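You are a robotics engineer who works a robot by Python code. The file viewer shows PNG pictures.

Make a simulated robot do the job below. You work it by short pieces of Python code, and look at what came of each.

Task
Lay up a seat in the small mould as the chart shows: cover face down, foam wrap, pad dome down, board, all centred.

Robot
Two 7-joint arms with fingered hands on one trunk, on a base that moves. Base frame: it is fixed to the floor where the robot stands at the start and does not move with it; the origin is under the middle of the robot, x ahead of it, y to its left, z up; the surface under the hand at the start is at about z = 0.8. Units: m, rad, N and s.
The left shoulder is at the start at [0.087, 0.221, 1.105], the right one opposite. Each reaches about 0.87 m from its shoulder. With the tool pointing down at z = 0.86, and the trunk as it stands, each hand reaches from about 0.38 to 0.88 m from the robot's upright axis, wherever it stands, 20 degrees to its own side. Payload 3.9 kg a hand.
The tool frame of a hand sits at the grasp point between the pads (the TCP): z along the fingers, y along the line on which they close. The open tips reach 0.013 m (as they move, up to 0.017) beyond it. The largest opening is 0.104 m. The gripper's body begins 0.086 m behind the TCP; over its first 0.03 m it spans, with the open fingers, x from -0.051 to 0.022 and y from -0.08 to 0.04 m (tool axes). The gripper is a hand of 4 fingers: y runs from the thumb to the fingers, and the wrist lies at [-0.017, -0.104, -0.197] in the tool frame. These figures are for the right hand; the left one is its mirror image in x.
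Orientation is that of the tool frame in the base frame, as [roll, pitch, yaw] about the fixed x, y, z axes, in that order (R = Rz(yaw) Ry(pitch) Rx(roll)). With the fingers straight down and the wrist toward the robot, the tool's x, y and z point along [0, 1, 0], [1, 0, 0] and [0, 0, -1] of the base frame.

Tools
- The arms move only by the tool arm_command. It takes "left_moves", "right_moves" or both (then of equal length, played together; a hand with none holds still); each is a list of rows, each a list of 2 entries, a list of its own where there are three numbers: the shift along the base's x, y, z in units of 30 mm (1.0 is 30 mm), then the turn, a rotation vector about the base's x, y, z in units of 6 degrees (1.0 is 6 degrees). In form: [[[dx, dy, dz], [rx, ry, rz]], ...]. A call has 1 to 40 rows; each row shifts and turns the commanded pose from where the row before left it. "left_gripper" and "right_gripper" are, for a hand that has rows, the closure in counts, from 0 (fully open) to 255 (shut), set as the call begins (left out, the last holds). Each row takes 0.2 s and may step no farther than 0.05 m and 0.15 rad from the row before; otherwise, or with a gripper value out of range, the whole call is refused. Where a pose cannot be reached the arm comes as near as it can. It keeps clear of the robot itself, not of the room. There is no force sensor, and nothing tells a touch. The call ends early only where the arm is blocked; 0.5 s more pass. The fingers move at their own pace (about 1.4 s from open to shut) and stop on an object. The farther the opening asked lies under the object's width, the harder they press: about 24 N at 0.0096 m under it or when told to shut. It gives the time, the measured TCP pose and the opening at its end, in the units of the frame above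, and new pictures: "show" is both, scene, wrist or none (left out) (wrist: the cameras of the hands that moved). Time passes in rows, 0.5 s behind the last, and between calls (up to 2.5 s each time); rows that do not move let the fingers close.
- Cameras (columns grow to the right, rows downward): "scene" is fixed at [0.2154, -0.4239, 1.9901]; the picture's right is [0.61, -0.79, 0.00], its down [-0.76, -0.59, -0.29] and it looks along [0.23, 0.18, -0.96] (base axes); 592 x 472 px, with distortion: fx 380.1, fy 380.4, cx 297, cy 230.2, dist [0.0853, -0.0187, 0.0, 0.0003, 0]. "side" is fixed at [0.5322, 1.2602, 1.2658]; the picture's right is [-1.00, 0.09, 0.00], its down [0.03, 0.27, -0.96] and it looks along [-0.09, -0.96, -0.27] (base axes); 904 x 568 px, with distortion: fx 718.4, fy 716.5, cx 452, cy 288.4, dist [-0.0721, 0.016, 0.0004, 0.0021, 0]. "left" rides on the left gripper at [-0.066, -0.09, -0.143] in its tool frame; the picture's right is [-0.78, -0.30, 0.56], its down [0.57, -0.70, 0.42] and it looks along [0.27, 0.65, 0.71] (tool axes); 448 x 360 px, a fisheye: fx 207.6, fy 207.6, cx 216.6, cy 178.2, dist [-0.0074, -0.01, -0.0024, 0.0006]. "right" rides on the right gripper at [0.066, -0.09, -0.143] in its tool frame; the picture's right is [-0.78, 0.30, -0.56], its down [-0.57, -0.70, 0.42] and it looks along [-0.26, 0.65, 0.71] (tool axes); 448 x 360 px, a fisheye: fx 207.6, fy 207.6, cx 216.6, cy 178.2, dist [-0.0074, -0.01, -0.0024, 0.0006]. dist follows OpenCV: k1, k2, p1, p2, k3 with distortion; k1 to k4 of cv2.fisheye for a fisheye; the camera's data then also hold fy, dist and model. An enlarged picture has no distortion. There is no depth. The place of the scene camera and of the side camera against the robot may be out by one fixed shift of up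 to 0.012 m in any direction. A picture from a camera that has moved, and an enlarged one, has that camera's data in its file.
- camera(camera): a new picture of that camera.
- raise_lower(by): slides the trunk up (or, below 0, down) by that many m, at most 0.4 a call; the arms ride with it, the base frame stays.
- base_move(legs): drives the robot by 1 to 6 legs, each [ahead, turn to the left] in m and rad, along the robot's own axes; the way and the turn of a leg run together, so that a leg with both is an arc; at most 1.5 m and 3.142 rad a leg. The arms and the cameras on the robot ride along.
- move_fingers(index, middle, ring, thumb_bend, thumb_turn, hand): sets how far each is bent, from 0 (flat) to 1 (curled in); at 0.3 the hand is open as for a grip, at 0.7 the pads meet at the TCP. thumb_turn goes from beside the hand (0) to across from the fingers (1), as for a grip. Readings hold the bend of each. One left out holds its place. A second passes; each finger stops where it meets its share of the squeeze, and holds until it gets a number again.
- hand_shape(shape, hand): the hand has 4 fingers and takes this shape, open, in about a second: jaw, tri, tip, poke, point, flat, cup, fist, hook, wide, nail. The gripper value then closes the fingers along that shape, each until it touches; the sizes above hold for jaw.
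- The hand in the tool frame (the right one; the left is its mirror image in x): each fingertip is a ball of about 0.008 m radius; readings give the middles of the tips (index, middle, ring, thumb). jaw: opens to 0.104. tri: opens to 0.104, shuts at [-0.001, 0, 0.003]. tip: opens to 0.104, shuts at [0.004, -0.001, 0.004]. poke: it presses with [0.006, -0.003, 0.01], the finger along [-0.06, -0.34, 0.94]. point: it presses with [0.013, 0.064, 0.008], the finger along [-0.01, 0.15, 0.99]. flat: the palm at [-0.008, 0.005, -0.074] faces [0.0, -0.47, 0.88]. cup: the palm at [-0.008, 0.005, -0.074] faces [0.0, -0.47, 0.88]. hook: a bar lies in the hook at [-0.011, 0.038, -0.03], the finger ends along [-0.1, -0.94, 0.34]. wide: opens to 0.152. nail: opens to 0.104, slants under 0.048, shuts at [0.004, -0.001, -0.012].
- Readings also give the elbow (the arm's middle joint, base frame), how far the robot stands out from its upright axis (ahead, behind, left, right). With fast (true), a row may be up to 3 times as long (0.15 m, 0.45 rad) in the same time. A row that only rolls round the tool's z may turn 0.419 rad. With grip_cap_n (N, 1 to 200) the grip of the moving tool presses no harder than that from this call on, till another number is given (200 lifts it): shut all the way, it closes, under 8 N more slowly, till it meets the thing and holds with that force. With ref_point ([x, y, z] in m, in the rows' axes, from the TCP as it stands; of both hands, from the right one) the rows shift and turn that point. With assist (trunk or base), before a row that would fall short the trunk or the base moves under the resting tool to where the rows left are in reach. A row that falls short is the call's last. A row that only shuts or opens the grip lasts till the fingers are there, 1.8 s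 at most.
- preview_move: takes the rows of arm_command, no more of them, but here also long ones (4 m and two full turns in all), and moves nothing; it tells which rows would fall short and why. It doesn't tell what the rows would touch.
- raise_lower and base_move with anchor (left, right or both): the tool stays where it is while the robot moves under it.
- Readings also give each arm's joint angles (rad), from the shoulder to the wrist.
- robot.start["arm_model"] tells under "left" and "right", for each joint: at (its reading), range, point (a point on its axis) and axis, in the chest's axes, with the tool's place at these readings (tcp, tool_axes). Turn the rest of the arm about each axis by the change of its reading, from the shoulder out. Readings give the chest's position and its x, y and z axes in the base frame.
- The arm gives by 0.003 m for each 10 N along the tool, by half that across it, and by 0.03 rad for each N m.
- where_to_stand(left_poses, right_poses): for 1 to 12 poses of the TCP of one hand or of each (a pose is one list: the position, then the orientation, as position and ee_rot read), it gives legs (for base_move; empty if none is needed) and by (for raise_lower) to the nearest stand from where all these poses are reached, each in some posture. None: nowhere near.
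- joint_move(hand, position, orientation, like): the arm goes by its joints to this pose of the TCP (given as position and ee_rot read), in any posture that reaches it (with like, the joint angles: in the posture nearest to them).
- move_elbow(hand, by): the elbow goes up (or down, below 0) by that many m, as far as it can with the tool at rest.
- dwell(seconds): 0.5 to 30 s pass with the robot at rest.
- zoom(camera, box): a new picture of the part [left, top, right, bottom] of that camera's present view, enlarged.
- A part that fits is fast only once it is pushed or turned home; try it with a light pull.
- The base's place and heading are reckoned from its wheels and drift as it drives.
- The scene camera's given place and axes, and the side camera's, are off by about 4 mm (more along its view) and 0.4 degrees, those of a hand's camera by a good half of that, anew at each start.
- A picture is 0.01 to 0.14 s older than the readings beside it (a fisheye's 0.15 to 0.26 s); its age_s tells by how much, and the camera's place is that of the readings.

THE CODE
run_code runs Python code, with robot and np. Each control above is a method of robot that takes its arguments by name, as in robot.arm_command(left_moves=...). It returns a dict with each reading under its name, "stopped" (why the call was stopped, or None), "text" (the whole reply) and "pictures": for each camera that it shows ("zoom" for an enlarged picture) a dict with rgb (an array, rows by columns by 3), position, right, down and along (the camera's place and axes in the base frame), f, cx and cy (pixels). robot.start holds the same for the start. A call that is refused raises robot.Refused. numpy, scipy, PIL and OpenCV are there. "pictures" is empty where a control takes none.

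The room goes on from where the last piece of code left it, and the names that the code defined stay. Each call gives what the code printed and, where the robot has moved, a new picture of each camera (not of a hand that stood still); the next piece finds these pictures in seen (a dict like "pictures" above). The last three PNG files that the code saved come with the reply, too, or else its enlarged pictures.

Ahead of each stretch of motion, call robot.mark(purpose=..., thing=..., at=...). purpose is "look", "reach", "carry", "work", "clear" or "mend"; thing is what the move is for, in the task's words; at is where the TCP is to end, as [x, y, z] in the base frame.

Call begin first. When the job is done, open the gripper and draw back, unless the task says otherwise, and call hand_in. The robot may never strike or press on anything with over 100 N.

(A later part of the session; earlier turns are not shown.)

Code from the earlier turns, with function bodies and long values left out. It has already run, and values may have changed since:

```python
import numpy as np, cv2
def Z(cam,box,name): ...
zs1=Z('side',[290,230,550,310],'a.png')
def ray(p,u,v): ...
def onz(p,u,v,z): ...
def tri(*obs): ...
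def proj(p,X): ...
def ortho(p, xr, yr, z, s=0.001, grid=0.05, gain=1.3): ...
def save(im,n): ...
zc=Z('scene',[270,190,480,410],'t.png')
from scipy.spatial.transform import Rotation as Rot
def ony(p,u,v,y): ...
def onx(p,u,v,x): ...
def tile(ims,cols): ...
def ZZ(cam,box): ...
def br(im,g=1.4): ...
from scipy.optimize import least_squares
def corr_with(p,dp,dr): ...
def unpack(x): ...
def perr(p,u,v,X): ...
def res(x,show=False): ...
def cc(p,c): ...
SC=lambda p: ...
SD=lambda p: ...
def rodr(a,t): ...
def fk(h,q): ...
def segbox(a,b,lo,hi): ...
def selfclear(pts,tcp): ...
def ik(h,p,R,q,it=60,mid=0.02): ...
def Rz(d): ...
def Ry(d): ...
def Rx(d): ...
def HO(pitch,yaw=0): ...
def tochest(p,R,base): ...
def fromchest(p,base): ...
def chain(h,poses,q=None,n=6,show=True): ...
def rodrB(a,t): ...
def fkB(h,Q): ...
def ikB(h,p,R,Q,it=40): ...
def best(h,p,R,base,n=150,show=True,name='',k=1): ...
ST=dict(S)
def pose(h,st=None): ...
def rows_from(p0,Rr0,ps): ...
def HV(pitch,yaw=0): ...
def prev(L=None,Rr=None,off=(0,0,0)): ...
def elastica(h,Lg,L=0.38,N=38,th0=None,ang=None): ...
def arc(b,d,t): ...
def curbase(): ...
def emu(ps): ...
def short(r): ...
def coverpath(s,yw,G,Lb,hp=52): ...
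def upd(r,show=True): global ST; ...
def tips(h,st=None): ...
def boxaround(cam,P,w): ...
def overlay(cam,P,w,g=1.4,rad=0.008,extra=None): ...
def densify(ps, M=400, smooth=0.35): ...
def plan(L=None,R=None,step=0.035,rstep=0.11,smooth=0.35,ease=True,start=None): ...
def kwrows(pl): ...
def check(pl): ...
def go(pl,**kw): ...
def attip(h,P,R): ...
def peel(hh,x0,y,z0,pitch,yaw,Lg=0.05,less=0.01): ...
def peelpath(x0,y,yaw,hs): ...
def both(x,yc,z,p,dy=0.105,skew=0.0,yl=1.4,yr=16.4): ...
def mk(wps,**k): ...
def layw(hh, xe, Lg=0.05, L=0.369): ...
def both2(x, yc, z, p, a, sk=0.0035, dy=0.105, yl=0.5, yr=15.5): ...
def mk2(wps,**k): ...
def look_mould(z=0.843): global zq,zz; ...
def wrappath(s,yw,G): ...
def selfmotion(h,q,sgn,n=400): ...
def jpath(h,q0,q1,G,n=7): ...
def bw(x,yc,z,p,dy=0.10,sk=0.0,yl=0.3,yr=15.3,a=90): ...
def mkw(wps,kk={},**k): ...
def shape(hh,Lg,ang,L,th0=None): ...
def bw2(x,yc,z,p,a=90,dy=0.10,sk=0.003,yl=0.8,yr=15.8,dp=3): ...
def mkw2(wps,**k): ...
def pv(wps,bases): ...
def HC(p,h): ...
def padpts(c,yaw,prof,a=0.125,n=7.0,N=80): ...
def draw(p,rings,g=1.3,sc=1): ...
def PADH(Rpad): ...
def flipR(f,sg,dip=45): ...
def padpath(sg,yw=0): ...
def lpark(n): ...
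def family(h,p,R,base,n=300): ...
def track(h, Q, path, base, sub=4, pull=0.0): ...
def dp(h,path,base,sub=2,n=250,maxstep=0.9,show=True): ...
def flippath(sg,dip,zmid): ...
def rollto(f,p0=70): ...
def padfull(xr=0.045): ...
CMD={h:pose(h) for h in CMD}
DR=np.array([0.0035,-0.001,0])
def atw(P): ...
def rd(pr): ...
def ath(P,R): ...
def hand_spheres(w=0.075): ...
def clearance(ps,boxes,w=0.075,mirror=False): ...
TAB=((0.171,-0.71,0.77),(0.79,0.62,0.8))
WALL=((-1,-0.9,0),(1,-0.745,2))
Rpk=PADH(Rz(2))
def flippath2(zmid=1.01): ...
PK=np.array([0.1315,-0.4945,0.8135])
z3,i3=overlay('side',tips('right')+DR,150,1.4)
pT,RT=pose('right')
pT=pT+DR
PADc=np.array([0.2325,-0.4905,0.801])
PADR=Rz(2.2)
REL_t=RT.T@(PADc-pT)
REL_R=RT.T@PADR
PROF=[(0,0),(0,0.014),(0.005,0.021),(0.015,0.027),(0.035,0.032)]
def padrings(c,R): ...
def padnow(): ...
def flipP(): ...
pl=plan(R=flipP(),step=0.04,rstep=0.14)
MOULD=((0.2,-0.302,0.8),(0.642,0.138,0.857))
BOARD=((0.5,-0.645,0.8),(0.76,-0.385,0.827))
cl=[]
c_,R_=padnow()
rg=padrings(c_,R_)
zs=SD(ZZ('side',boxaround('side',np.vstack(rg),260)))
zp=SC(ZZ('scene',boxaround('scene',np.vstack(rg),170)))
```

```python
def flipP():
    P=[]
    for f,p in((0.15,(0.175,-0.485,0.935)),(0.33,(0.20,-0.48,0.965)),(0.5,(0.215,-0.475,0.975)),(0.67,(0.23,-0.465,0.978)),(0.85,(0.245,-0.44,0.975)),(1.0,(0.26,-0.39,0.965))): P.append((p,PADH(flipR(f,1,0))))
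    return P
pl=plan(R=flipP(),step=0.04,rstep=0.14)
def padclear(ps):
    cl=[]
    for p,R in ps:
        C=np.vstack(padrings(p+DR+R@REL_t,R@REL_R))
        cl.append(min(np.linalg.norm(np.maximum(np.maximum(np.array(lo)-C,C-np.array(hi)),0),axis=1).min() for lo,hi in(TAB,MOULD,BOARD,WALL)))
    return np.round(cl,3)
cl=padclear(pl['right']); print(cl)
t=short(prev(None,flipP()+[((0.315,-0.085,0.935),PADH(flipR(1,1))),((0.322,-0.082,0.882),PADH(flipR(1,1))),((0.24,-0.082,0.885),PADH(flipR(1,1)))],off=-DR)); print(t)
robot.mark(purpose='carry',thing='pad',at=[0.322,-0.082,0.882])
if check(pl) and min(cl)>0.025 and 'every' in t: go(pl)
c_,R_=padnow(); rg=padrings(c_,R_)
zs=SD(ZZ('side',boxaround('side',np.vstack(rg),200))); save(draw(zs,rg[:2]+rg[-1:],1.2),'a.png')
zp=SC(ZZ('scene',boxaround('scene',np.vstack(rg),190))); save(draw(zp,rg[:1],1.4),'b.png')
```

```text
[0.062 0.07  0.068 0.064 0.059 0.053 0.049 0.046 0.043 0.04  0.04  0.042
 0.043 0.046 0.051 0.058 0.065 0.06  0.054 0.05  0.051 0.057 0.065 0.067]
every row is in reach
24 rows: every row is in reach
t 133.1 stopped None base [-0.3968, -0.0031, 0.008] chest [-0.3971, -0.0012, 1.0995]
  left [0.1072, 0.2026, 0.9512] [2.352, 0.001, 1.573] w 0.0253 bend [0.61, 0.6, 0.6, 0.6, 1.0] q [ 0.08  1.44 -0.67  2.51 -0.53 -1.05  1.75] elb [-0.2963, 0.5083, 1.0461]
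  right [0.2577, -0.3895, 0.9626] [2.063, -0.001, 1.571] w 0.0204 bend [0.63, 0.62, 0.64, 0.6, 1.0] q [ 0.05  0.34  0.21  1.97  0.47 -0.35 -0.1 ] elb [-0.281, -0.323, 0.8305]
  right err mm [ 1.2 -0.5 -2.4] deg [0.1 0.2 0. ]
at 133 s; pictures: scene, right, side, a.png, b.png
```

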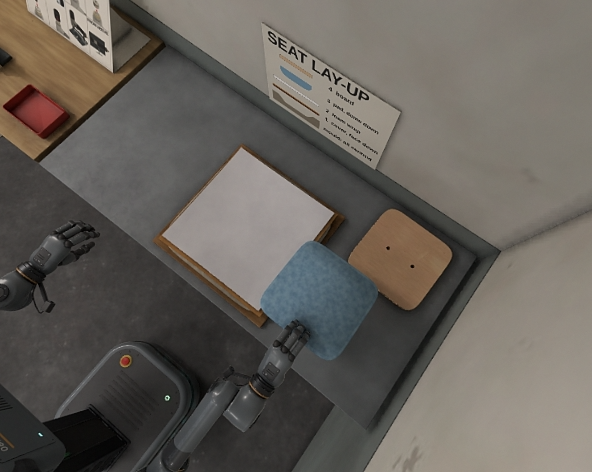

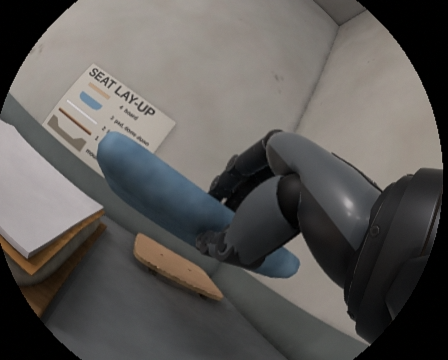

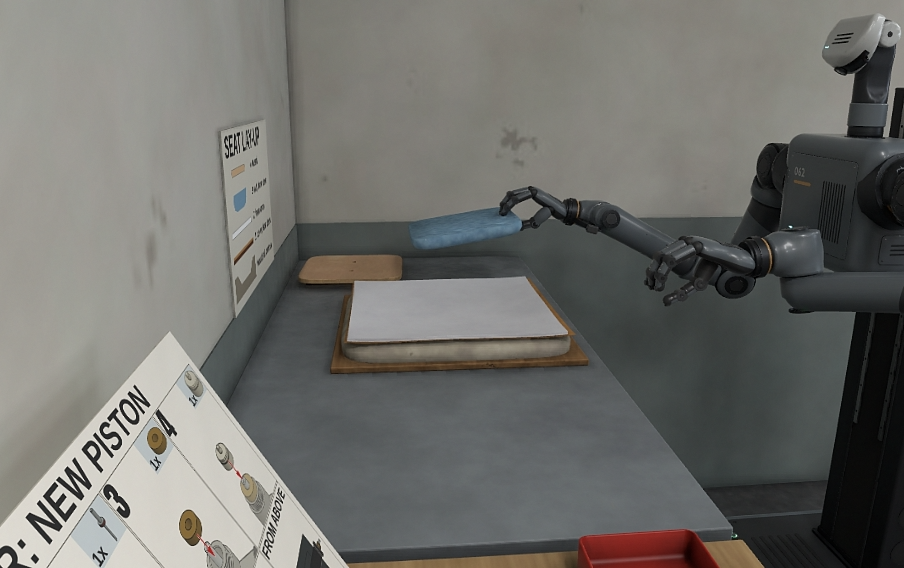

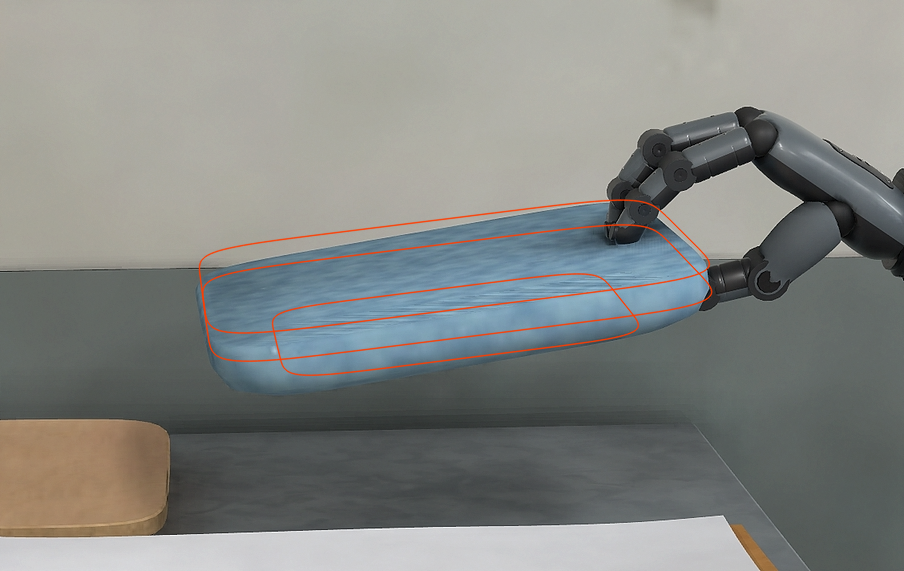

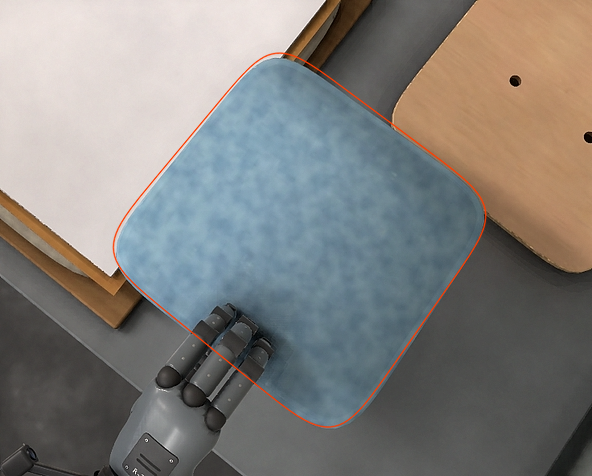

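```python
def bluemask(im):
    f=cv2.GaussianBlur(im,(0,0),0.8).astype(float); return ((f[...,2]-f[...,0])/(f.sum(2)+1)>0.075)
def contour_pts(p,mask,excl=None):
    m=cv2.morphologyEx(mask.astype(np.uint8),cv2.MORPH_OPEN,np.ones((5,5),np.uint8))
    c=max(cv2.findContours(m,cv2.RETR_EXTERNAL,cv2.CHAIN_APPROX_NONE)[0],key=len)[:,0].astype(float)
    hull=cv2.convexHull(c.astype(np.float32)); keep=np.array([abs(cv2.pointPolygonTest(hull,(float(a),float(b)),True))<1.5 for a,b in c])
    return c[keep][::4]
def hulldist(uv,pts):
    H=cv2.convexHull(uv.astype(np.float32),returnPoints=False)[:,0]; V=uv[H]; E=np.roll(V,-1,0)-V; N=np.c_[E[:,1],-E[:,0]]; N/=np.linalg.norm(N,axis=1)[:,None]+1e-12
    if ((V.mean(0)-V)*N).sum(1).mean()>0: N=-N
    return (pts@N.T-(V*N).sum(1)).max(1)
def fitpose(views,model,c0,Rc0,w=(0.01,0.01,0.01,0.1,0.1,0.1)):
    def f(x):
        X=model@(Rot.from_rotvec(x[3:]).as_matrix()@Rc0).T+c0+x[:3]
        return np.concatenate([hulldist(proj(p,X),pts)*((c0-p['position'])@p['along'])/p['f']/0.001 for p,pts in views]+[x/np.array(w)])
    s_=least_squares(f,np.zeros(6),loss='soft_l1',x_scale=0.01,diff_step=None); r_=f(s_.x)[:-6]
    print('fit rms mm %.2f mean %.2f'%(np.sqrt(np.mean(r_**2)),r_.mean()),'shift',np.round(s_.x[:3]*1000,1),'turn',np.round(np.degrees(s_.x[3:]),2))
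    return c0+s_.x[:3],Rot.from_rotvec(s_.x[3:]).as_matrix()@Rc0
PADM=np.vstack(padpts(np.zeros(3),0,PROF,a=0.126))
def fitpad(c_,R_,w=(0.01,0.01,0.01,0.1,0.1,0.1)):
    rg=padrings(c_,R_)
    zs=SD(ZZ('side',boxaround('side',np.vstack(rg),220))); zp=SC(ZZ('scene',boxaround('scene',np.vstack(rg),190)))
    V=[(p,contour_pts(p,bluemask(p['rgb']))) for p in(zs,zp)]
    c_,R_=fitpose(V,PADM,c_,R_,w); rg=padrings(c_,R_)
    a=draw(zs,rg[:2]+rg[-1:],1.2); b=draw(zp,rg[:1],1.3)
    for im,(p,pts) in zip((a,b),V):
        for u,v in pts: cv2.circle(im,(int(u),int(v)),1,(0,255,0),-1)
    save(a,'a.png'); save(b,'b.png'); print('pad top centre',c_,'euler',np.round(Rot.from_matrix(R_@Rx(180)).as_euler('xyz',degrees=True),2))
    return c_,R_
c_,R_=fitpad(*padnow())
pT,RT=pose('right'); pT=pT+DR; REL_t=RT.T@(c_-pT); REL_R=RT.T@R_
```

```text
fit rms mm 1.06 mean -0.59 shift [ 0.7 -2.3 -5.7] turn [0.71 2.62 0.95]
pad top centre [ 0.3658 -0.3941  0.9562] euler [0.79 9.   0.63]
at 133 s; pictures: a.png, b.png
```

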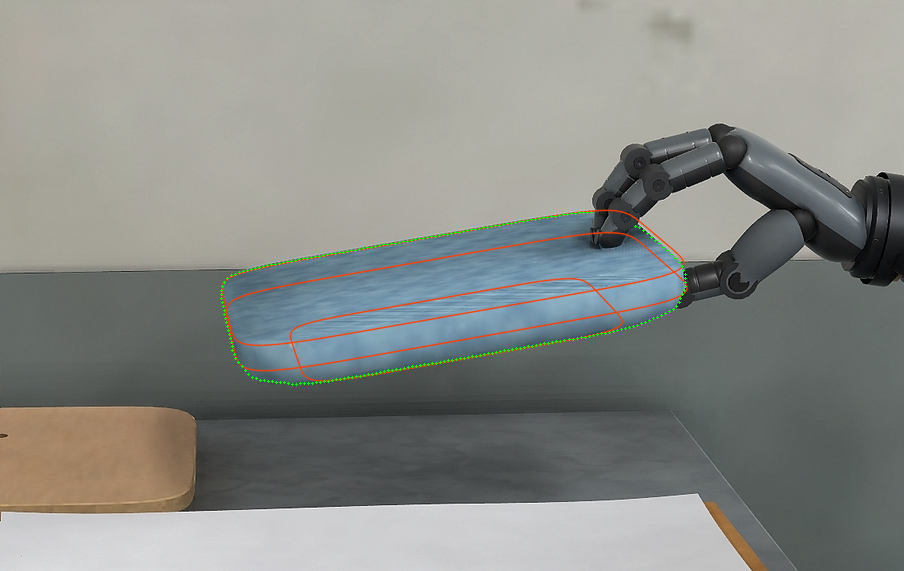

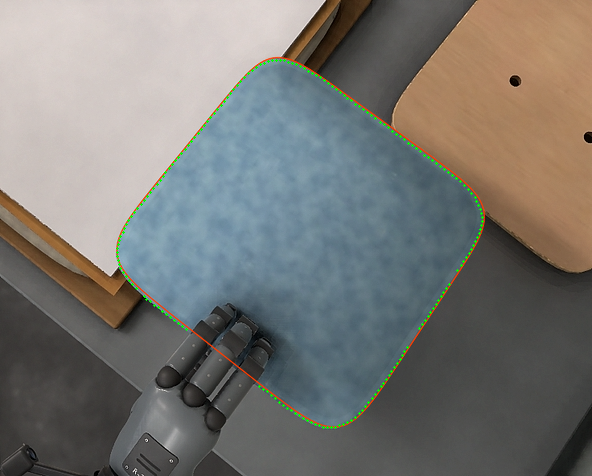

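```python
MC=np.array([0.4218,-0.082])
FARC=np.array([0.095,0,0.032])
def handforpad(zfar,tilt,dx=0,dy=0):
    Rp=Ry(tilt)@Rx(180); c=np.array([MC[0]+0.095+dx,MC[1]+dy,zfar])-Rp@FARC
    Rh_=Rp@REL_R.T; return c-Rh_@REL_t,Rh_
H1=handforpad(0.866,8.5); print(H1[0],Rot.from_matrix(H1[1]).as_euler('xyz',degrees=True))
pl=plan(R=[(H1[0]+[-0.012,-0.07,0.04],H1[1]),H1],step=0.038); print(padclear(pl['right']))
robot.mark(purpose='carry',thing='pad',at=handforpad(0.84,8.5)[0].tolist())
if check(pl): go(pl)
c_,R_=fitpad(*padnow())
pT,RT=pose('right'); pT=pT+DR; REL_t=RT.T@(c_-pT); REL_R=RT.T@R_
print('far contact',c_+R_@FARC,'tips',tips('right')+DR)
```

```text
[ 0.323  -0.0774  0.9171] [117.6934   0.7192  89.4997]
[0.057 0.055 0.054 0.053 0.052 0.05  0.046 0.036 0.018 0.01 ]
10 rows: every row is in reach
t 136.7 stopped None base [-0.3967, -0.0031, 0.008] chest [-0.3969, -0.0009, 1.0999]
  left [0.1074, 0.2028, 0.951] [2.352, 0.001, 1.573] w 0.0253 bend [0.61, 0.6, 0.6, 0.6, 1.0] q [ 0.08  1.44 -0.67  2.51 -0.54 -1.05  1.75] elb [-0.2957, 0.5059, 1.0467]
  right [0.3186, -0.0767, 0.9153] [2.053, 0.01, 1.562] w 0.0196 bend [0.63, 0.63, 0.64, 0.6, 1.0] q [ 0.36  0.21 -0.46  1.47 -1.35 -0.55  1.61] elb [-0.1931, -0.265, 0.8413]
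  right err mm [-0.9 -0.3 -1.8] deg [ 0.1 -0.1 -0. ]
fit rms mm 1.12 mean -0.70 shift [ 3.2 -0.8 -2.1] turn [ 0.78  0.79 -0.87]
pad top centre [ 0.4299 -0.083   0.9079] euler [ 0.94  9.23 -0.73]
far contact [ 0.5185 -0.0836  0.8611] tips [[ 0.3342 -0.0706  0.9286]
 [ 0.3331 -0.0885  0.9279]
 [ 0.3301 -0.1084  0.9298]
 [ 0.3143 -0.0771  0.8949]]
at 137 s; pictures: scene, right, side, a.png, b.png
```

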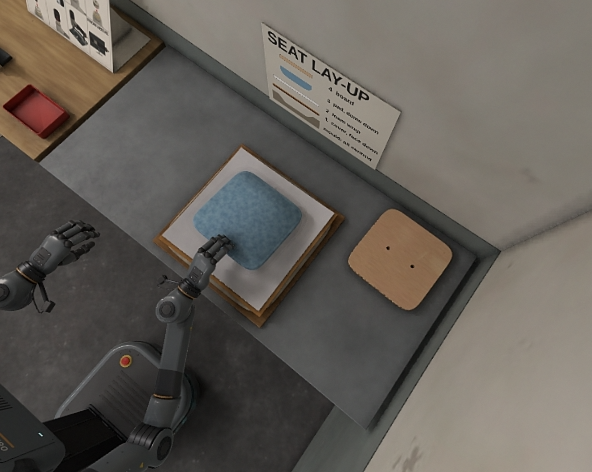

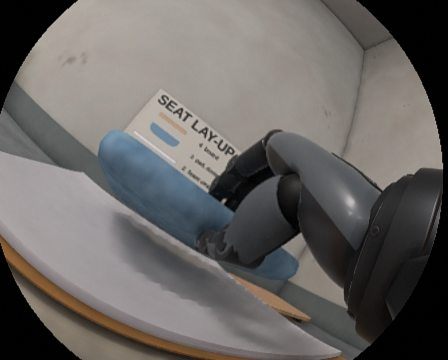

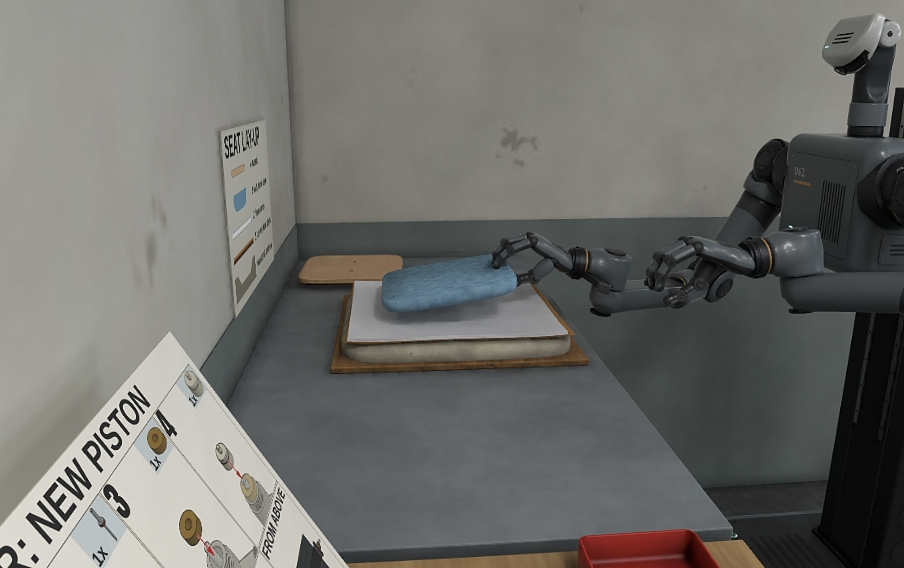

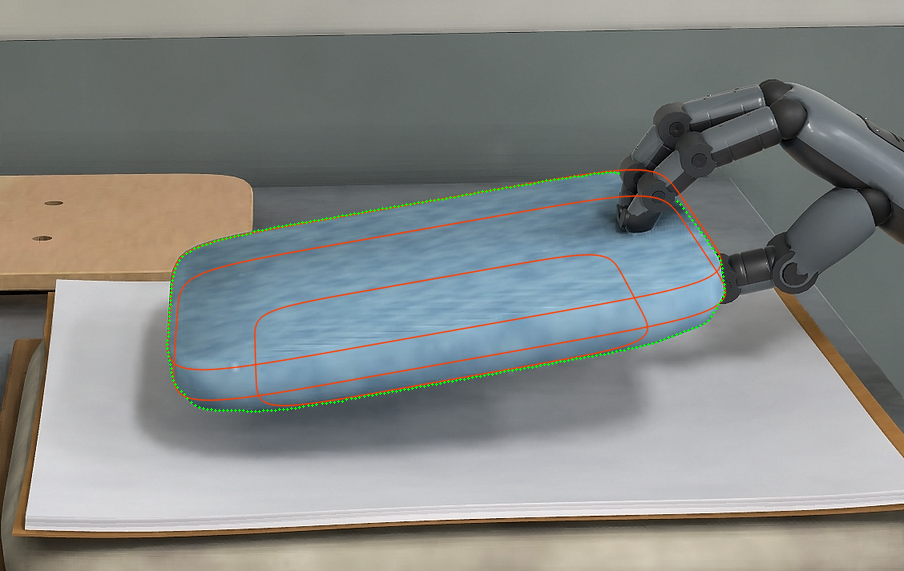

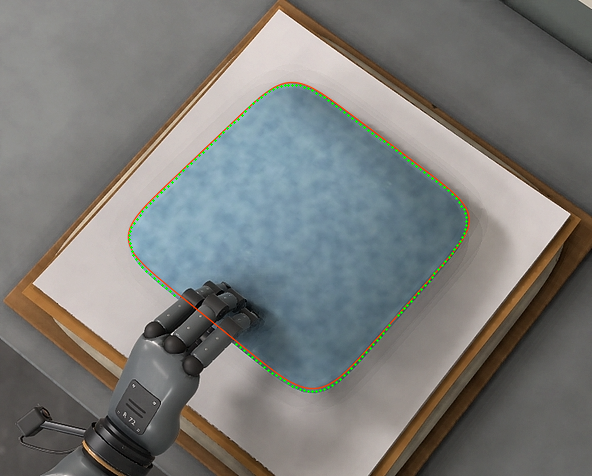

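```python
p0,R0c=CMD['right']
Rn=Rz(0.5)@Rx(-0.5)@Ry(-1.0)@R0c
pl=plan(R=[(p0+DR+[-0.0025,0.0,-0.018],Rn),(p0+DR+[-0.003,0.0,-0.029],Rn)],step=0.012)
robot.mark(purpose='carry',thing='pad',at=pl['right'][-1][0].tolist())
if check(pl): go(pl)
c_,R_=fitpad(*padnow())
print('far contact',c_+R_@FARC,'tips',tips('right')+DR)
zr=HC(ZZ('right',[150,190,290,300]),'right'); save(br(cv2.resize(zr['rgb'],None,fx=1.6,fy=1.6,interpolation=cv2.INTER_CUBIC),1.6),'c.png')
```

```text
4 rows: every row is in reach
t 137.8 stopped None base [-0.3967, -0.0031, 0.008] chest [-0.397, -0.0009, 1.0999]
  left [0.1073, 0.2029, 0.951] [2.352, 0.001, 1.573] w 0.0253 bend [0.61, 0.6, 0.6, 0.6, 1.0] q [ 0.08  1.44 -0.67  2.51 -0.54 -1.05  1.75] elb [-0.2957, 0.5059, 1.0467]
  right [0.3169, -0.0761, 0.8853] [2.039, 0.019, 1.568] w 0.0196 bend [0.63, 0.63, 0.64, 0.6, 1.0] q [ 0.35  0.26 -0.49  1.41 -1.49 -0.55  1.81] elb [-0.1948, -0.2734, 0.8441]
  right err mm [ 0.4  0.3 -2.8] deg [ 0.1  0.1 -0.2]
fit rms mm 1.28 mean -0.80 shift [-0.7  0.2  1.2] turn [ 0.2  -0.31  0.22]
pad top centre [ 0.4276 -0.0816  0.8807] euler [ 0.63  8.11 -0.2 ]
far contact [ 0.5171 -0.0816  0.8356] tips [[ 0.3323 -0.0698  0.8987]
 [ 0.3313 -0.0877  0.8982]
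 [ 0.3284 -0.1076  0.9002]
 [ 0.3128 -0.0768  0.8648]]
at 138 s; pictures: scene, right, side, a.png, b.png, c.png
```

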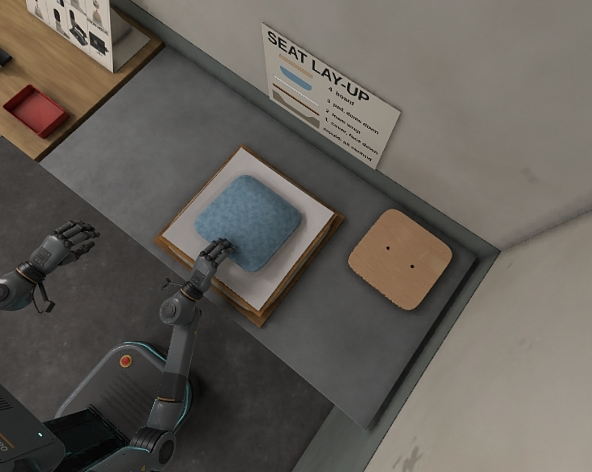

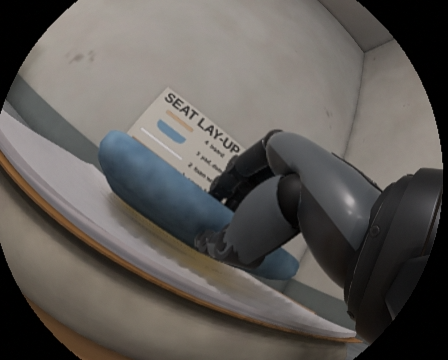

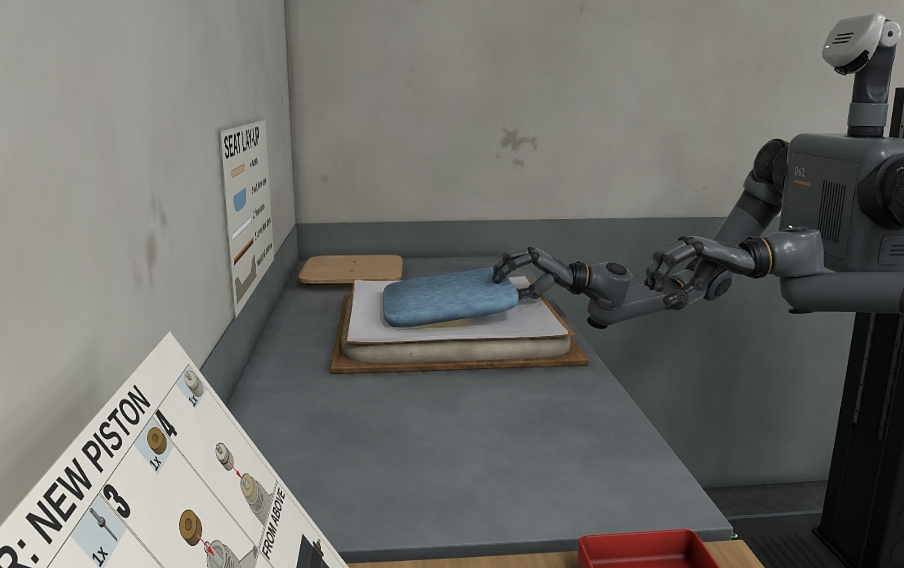

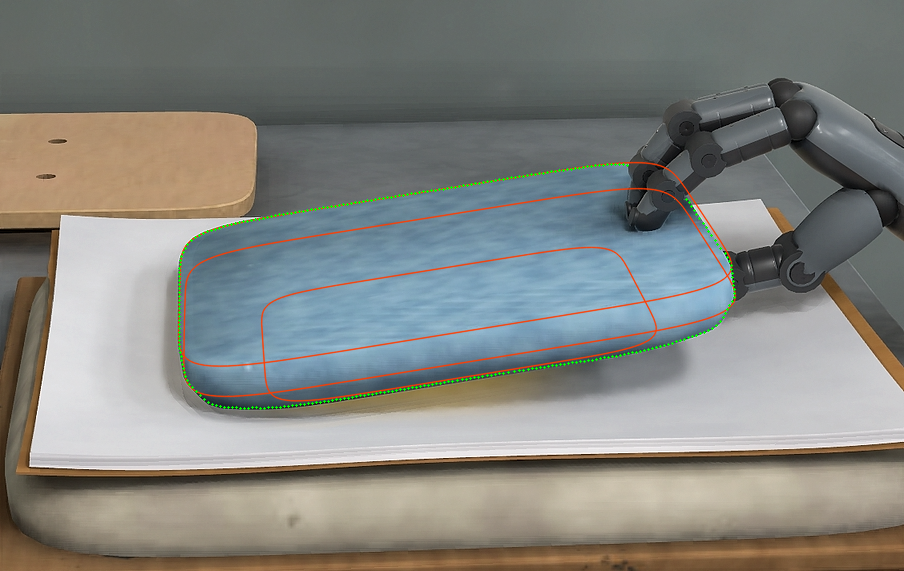

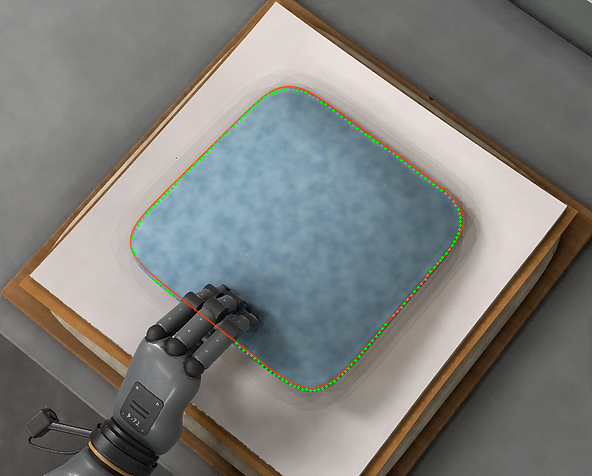

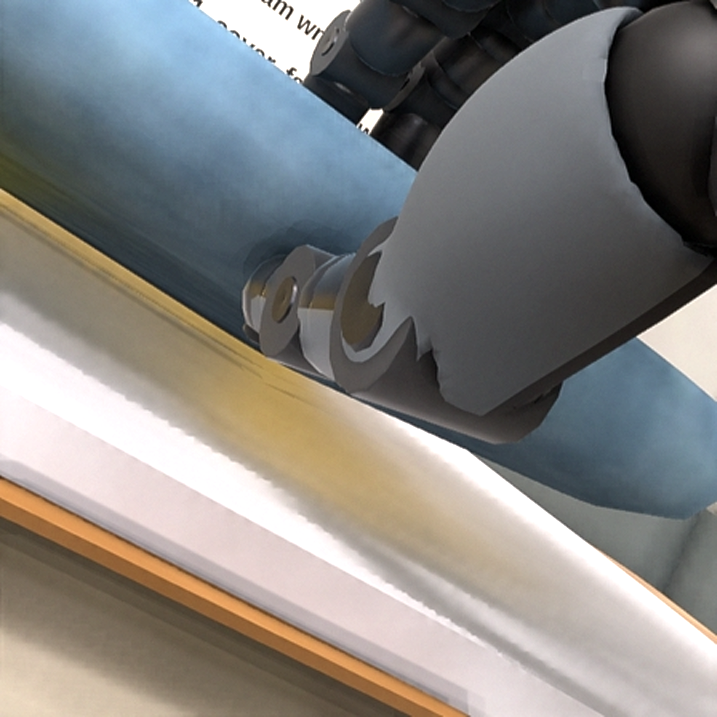

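```python
robot.mark(purpose='clear',thing='pad',at=(CMD['right'][0]+[-0.09,0,0.04]).tolist())
upd(robot.move_fingers(index=0.48,middle=0.48,ring=0.48,hand='right'))
print(tips('right')+DR)
c_,R_=fitpad(c_,R_); print('far contact',c_+R_@FARC)
```

```text
t 138.8 stopped None base [-0.3967, -0.0031, 0.008] chest [-0.3972, -0.0009, 1.0999]
  left [0.1072, 0.2029, 0.9511] [2.352, 0.001, 1.573] w 0.0253 bend [0.61, 0.6, 0.6, 0.6, 1.0] q [ 0.08  1.44 -0.67  2.51 -0.54 -1.05  1.75] elb [-0.2957, 0.5059, 1.0467]
  right [0.3166, -0.0767, 0.8862] [2.035, 0.019, 1.571] w 0.0436 bend [0.49, 0.49, 0.49, 0.59, 1.0] q [ 0.35  0.26 -0.49  1.41 -1.5  -0.55  1.81] elb [-0.1944, -0.277, 0.8422]
[[ 0.3399 -0.0664  0.9158]
 [ 0.3389 -0.0882  0.9159]
 [ 0.3365 -0.11    0.9176]
 [ 0.3126 -0.0774  0.8657]]
fit rms mm 1.29 mean -0.80 shift [ 3.4  0.  -3.8] turn [-0.46  2.27  0.05]
pad top centre [ 0.431  -0.0816  0.8769] euler [ 0.15 10.38 -0.23]
far contact [ 0.5187 -0.0818  0.8283]
at 139 s; pictures: scene, right, side, a.png, b.png
```

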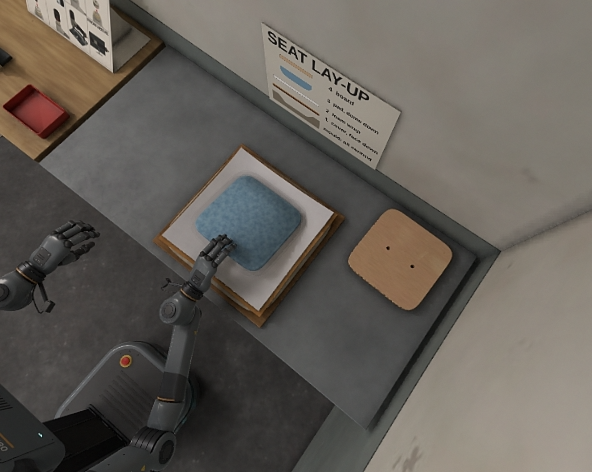

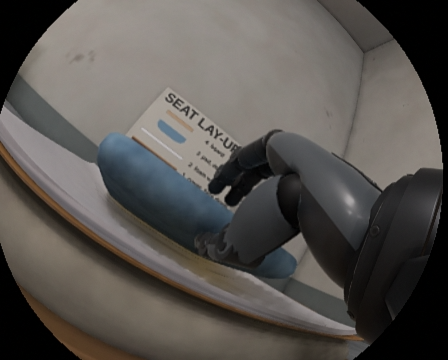

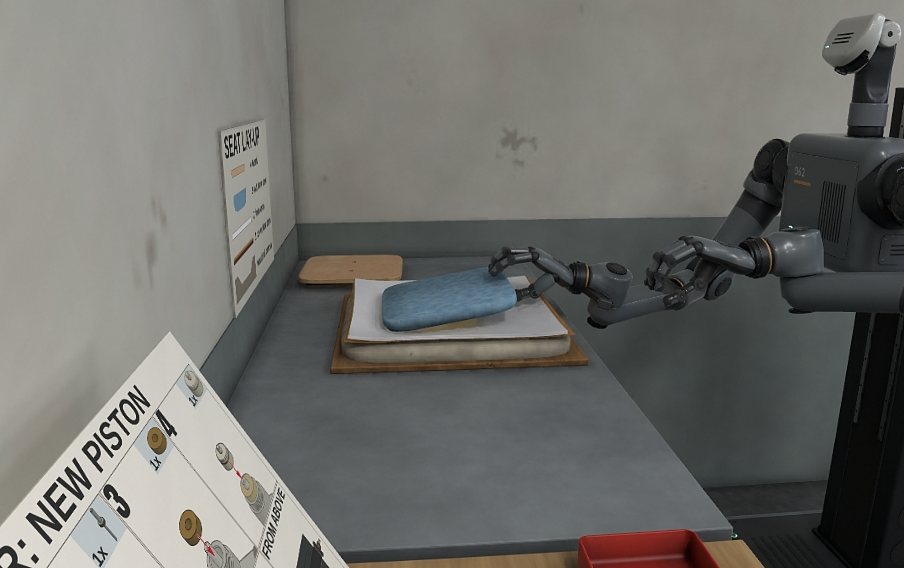

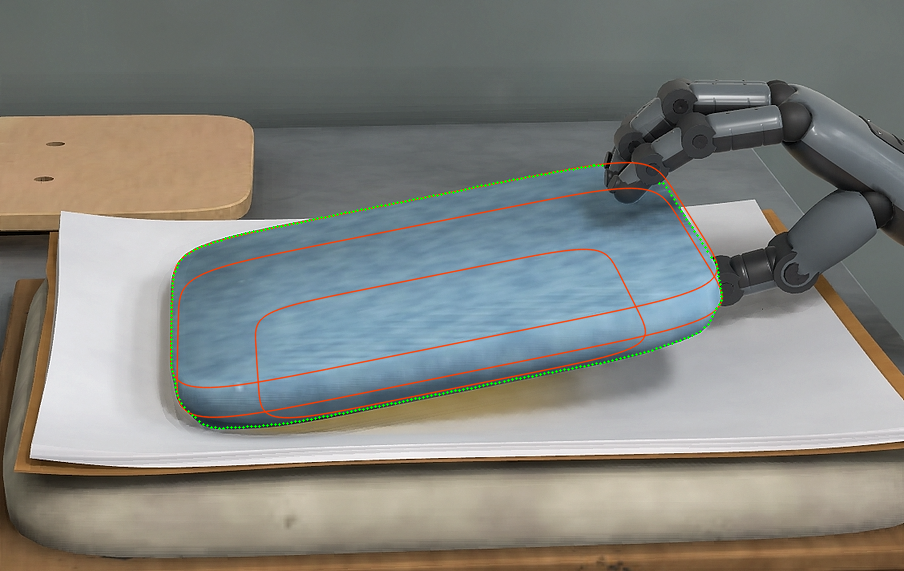

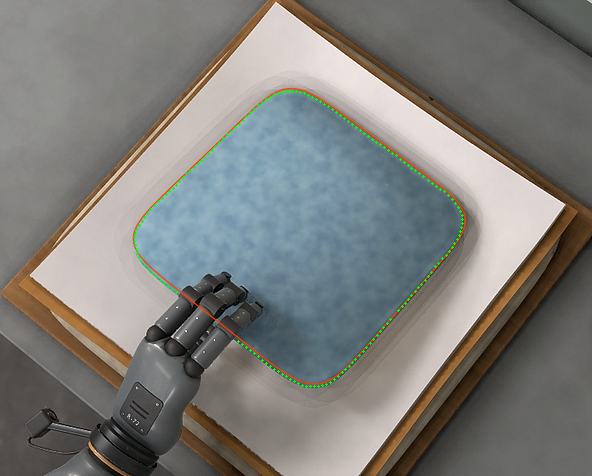

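```python
p0,R0c=CMD['right']; th_t=np.array(ST['right_fingertips'][3]); T0=p0+R0c@th_t
def atthumb(d,dp): 
    R=Ry(dp)@R0c; return (T0+np.array(d)-R@th_t,R)
pl={'right':[atthumb(d,a) for d,a in(((0,0,-0.003),5),((-0.001,0,-0.007),10),((-0.003,0,-0.011),14),((-0.008,0,-0.012),16),((-0.015,0,-0.012),16),((-0.023,0,-0.011),16),((-0.031,0,-0.007),16),((-0.042,0,0.004),16),((-0.06,0,0.022),16),((-0.075,0,0.04),16))]}
robot.mark(purpose='clear',thing='pad',at=pl['right'][-1][0].tolist())
if check(pl): go(pl)
c_,R_=fitpad(np.array([0.4218,-0.082,0.861]),Rx(180))
zq=SC(ZZ('scene',[140,130,360,340])); save(ortho(zq,(0.15,0.69),(-0.35,0.19),0.855,0.0006,gain=1.2),'c.png')
```

```text
10 rows: every row is in reach
t 141.3 stopped None base [-0.3967, -0.0031, 0.008] chest [-0.3972, -0.0009, 1.0992]
  left [0.1071, 0.2029, 0.9511] [2.352, 0.001, 1.573] w 0.0253 bend [0.61, 0.6, 0.6, 0.6, 1.0] q [ 0.08  1.44 -0.67  2.51 -0.53 -1.05  1.75] elb [-0.2979, 0.507, 1.0434]
  right [0.2462, -0.0773, 0.9229] [2.315, 0.021, 1.578] w 0.0438 bend [0.48, 0.48, 0.48, 0.57, 1.0] q [ 0.25  0.24 -0.56  1.88 -0.71 -0.86  0.94] elb [-0.2221, -0.2713, 0.8327]
  right err mm [-0.7 -0.9 -2.3] deg [-0.  -0.1  0.1]
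fit rms mm 1.19 mean -0.75 shift [ 0.4  0.4 -1.7] turn [0.14 0.13 0.27]
pad top centre [ 0.4222 -0.0816  0.8593] euler [0.14 0.13 0.27]
at 141 s; pictures: scene, right, side, a.png, b.png, c.png
```

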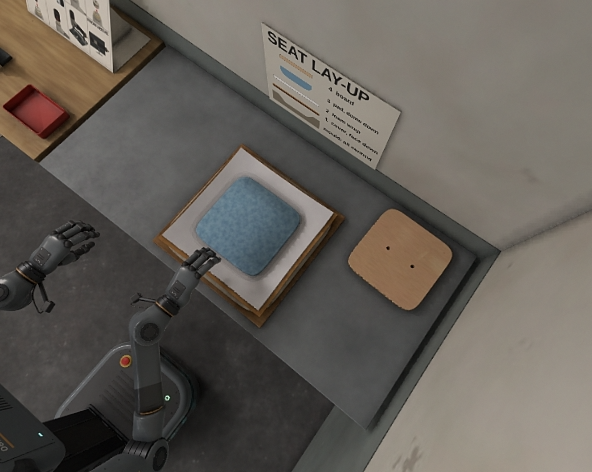

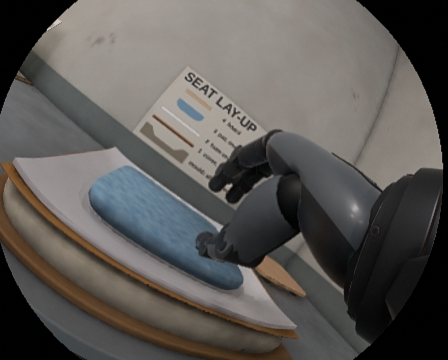

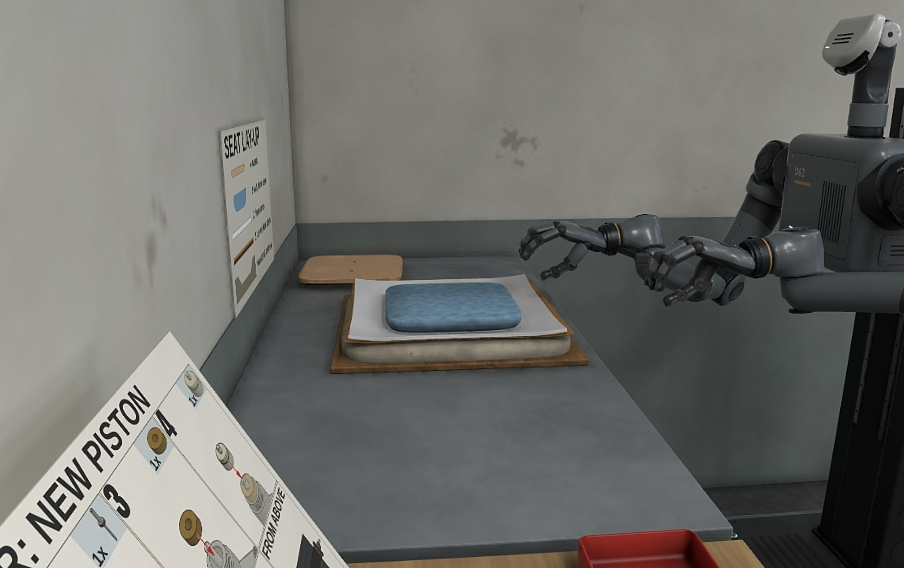

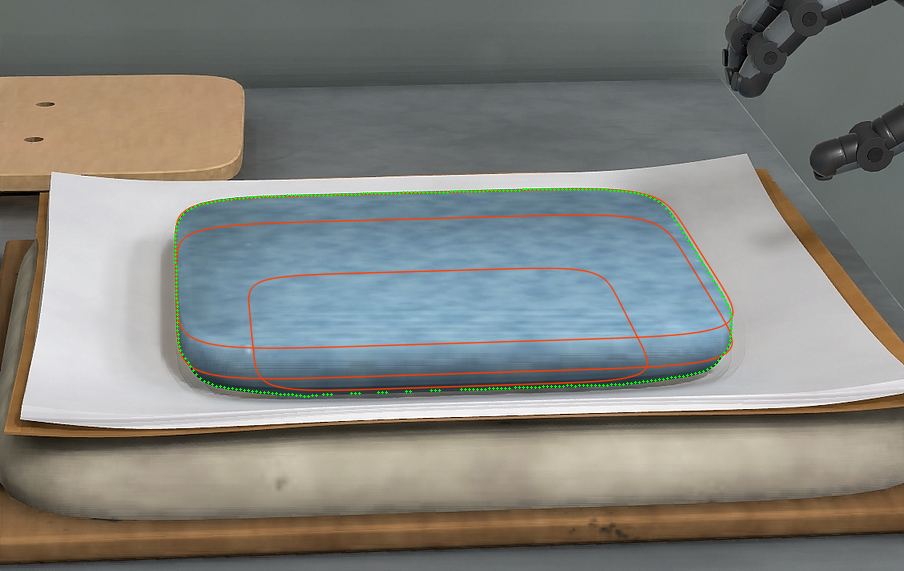

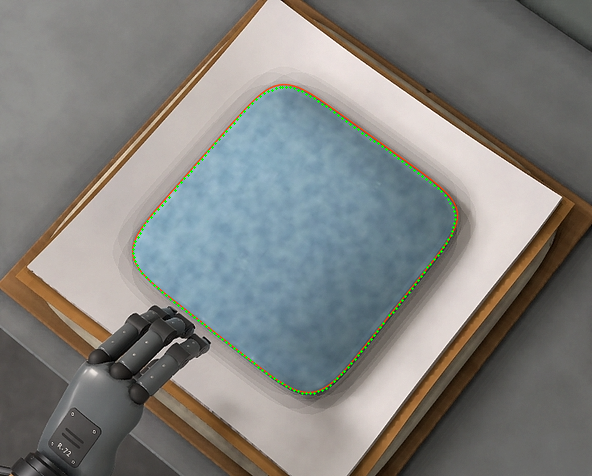

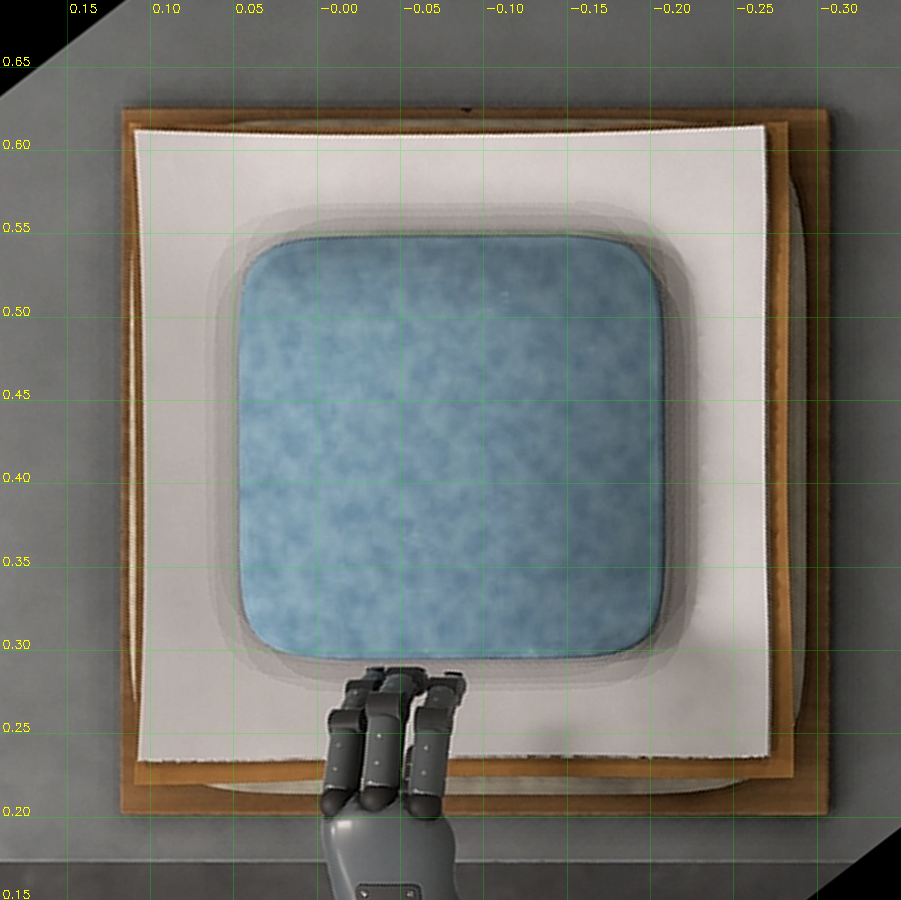

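```python
print('room corner',tri((SC(zc),566,133),(SD(zs1),22,123)))
zb_=SC(ZZ('scene',[335,195,465,320])); save(ortho(zb_,(0.47,0.80),(-0.68,-0.35),0.826,0.0005,gain=1.3),'a.png')
def woodmask(im):
    f=cv2.GaussianBlur(im,(0,0),0.8).astype(float); return ((f[...,0]-f[...,2])/(f.sum(2)+1)>0.07)&(f.sum(2)>190)
BRDM=np.vstack(padpts(np.zeros(3),0,[(0,0),(0,-0.010)],a=0.125))
BC=np.array([0.6315,-0.5138,0.826]); BY=-2.0
TI={'right':(np.array([0.012,0.059,0.003]),np.array([0,-0.060,0.0005])),'left':(np.array([-0.0125,0.0585,0.003]),np.array([0,-0.060,0.0008]))}
def sidepose(h,c,yaw,gap=0.0,dz=-0.004,lean=0):
    s=1 if h=='left' else -1; I,T=TI[h]; R=Rx(-s*lean)@HV(90,0); d=R@(I-T); d/=np.linalg.norm(d)
    ax=np.cross(d,[1,0,0]); R=Rot.from_rotvec(ax/np.linalg.norm(ax)*np.arcsin(np.linalg.norm(ax))).as_matrix()@R
    R=Rz(yaw)@R; m=np.array(c)+Rz(yaw)@np.array([0,s*(0.125+0.0075+gap),dz]); return m-R@(I+T)/2,R
G=curbase()
for ln,th,dz in((0.43,-20,0),(0.46,-20,0),(0.46,-15,0),(0.46,-25,0),(0.46,-20,0.05),(0.49,-20,0.05)):
    B1=arc((G[0],G[1],G[2],G[3]+dz),ln,th); B2=arc(B1,-0.22,0); c2=BC+np.array([B2[0]-B1[0],B2[1]-B1[1],0.065])
    out=[]
    W={}
    for h in('left','right'):
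        W[h]=[sidepose(h,BC+[-0.03,0.06,0.11],BY,0.012)+(B1,),sidepose(h,BC+[0,0,0.04],BY,0.012)+(B1,),sidepose(h,BC,BY,0.012)+(B1,),sidepose(h,BC,BY)+(B1,),sidepose(h,BC+[0,0,0.065],BY)+(B1,),sidepose(h,[MC[0],MC[1],0.891],0)+(B2,),sidepose(h,[MC[0],MC[1],0.869],0)+(B2,),sidepose(h,[MC[0]-0.1,MC[1],1.0],0,0.03)+(B2,)]
    print(ln,th,dz,np.round(B1,3),short(prev(emu(W['left']),emu(W['right']))))
```

```text
room corner (array([ 0.7941, -0.7236,  0.9004]), [np.float64(0.000616264762796432), np.float64(0.0006162647627964242)])
0.43 -20 0 [  0.025  -0.072 -19.542   0.002] left hand would fall short: row 8 (row 8: joint 4, 6 at its end (1 is at the shoulder); short by 0.036 m and 0.0 rad
0.46 -20 0 [  0.054  -0.077 -19.542   0.002] left hand would fall short: row 8 (row 8: joint 4, 6 at its end (1 is at the shoulder); short by 0.075 m and 0.0 rad
0.46 -15 0 [  0.058  -0.057 -14.542   0.002] left hand would fall short: row 8 (row 8: joint 4, 6 at its end (1 is at the shoulder); short by 0.051 m and 0.0 rad
0.46 -25 0 [  0.049  -0.096 -24.542   0.002] left hand would fall short: row 8 (row 8: joint 4, 6 at its end (1 is at the shoulder); short by 0.096 m and 0.0 rad
0.46 -20 0.05 [  0.054  -0.077 -19.542   0.052] left hand would fall short: row 8 (row 8: joint 4, 6 at its end (1 is at the shoulder); short by 0.052 m and 0.0 rad
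0.49 -20 0.05 [  0.084  -0.082 -19.542   0.052] left hand would fall short: row 8 (row 8: the arm would meet the robot's body; short by 0.042 m and 0.0 rad
at 141 s; pictures: scene, side, a.png
```

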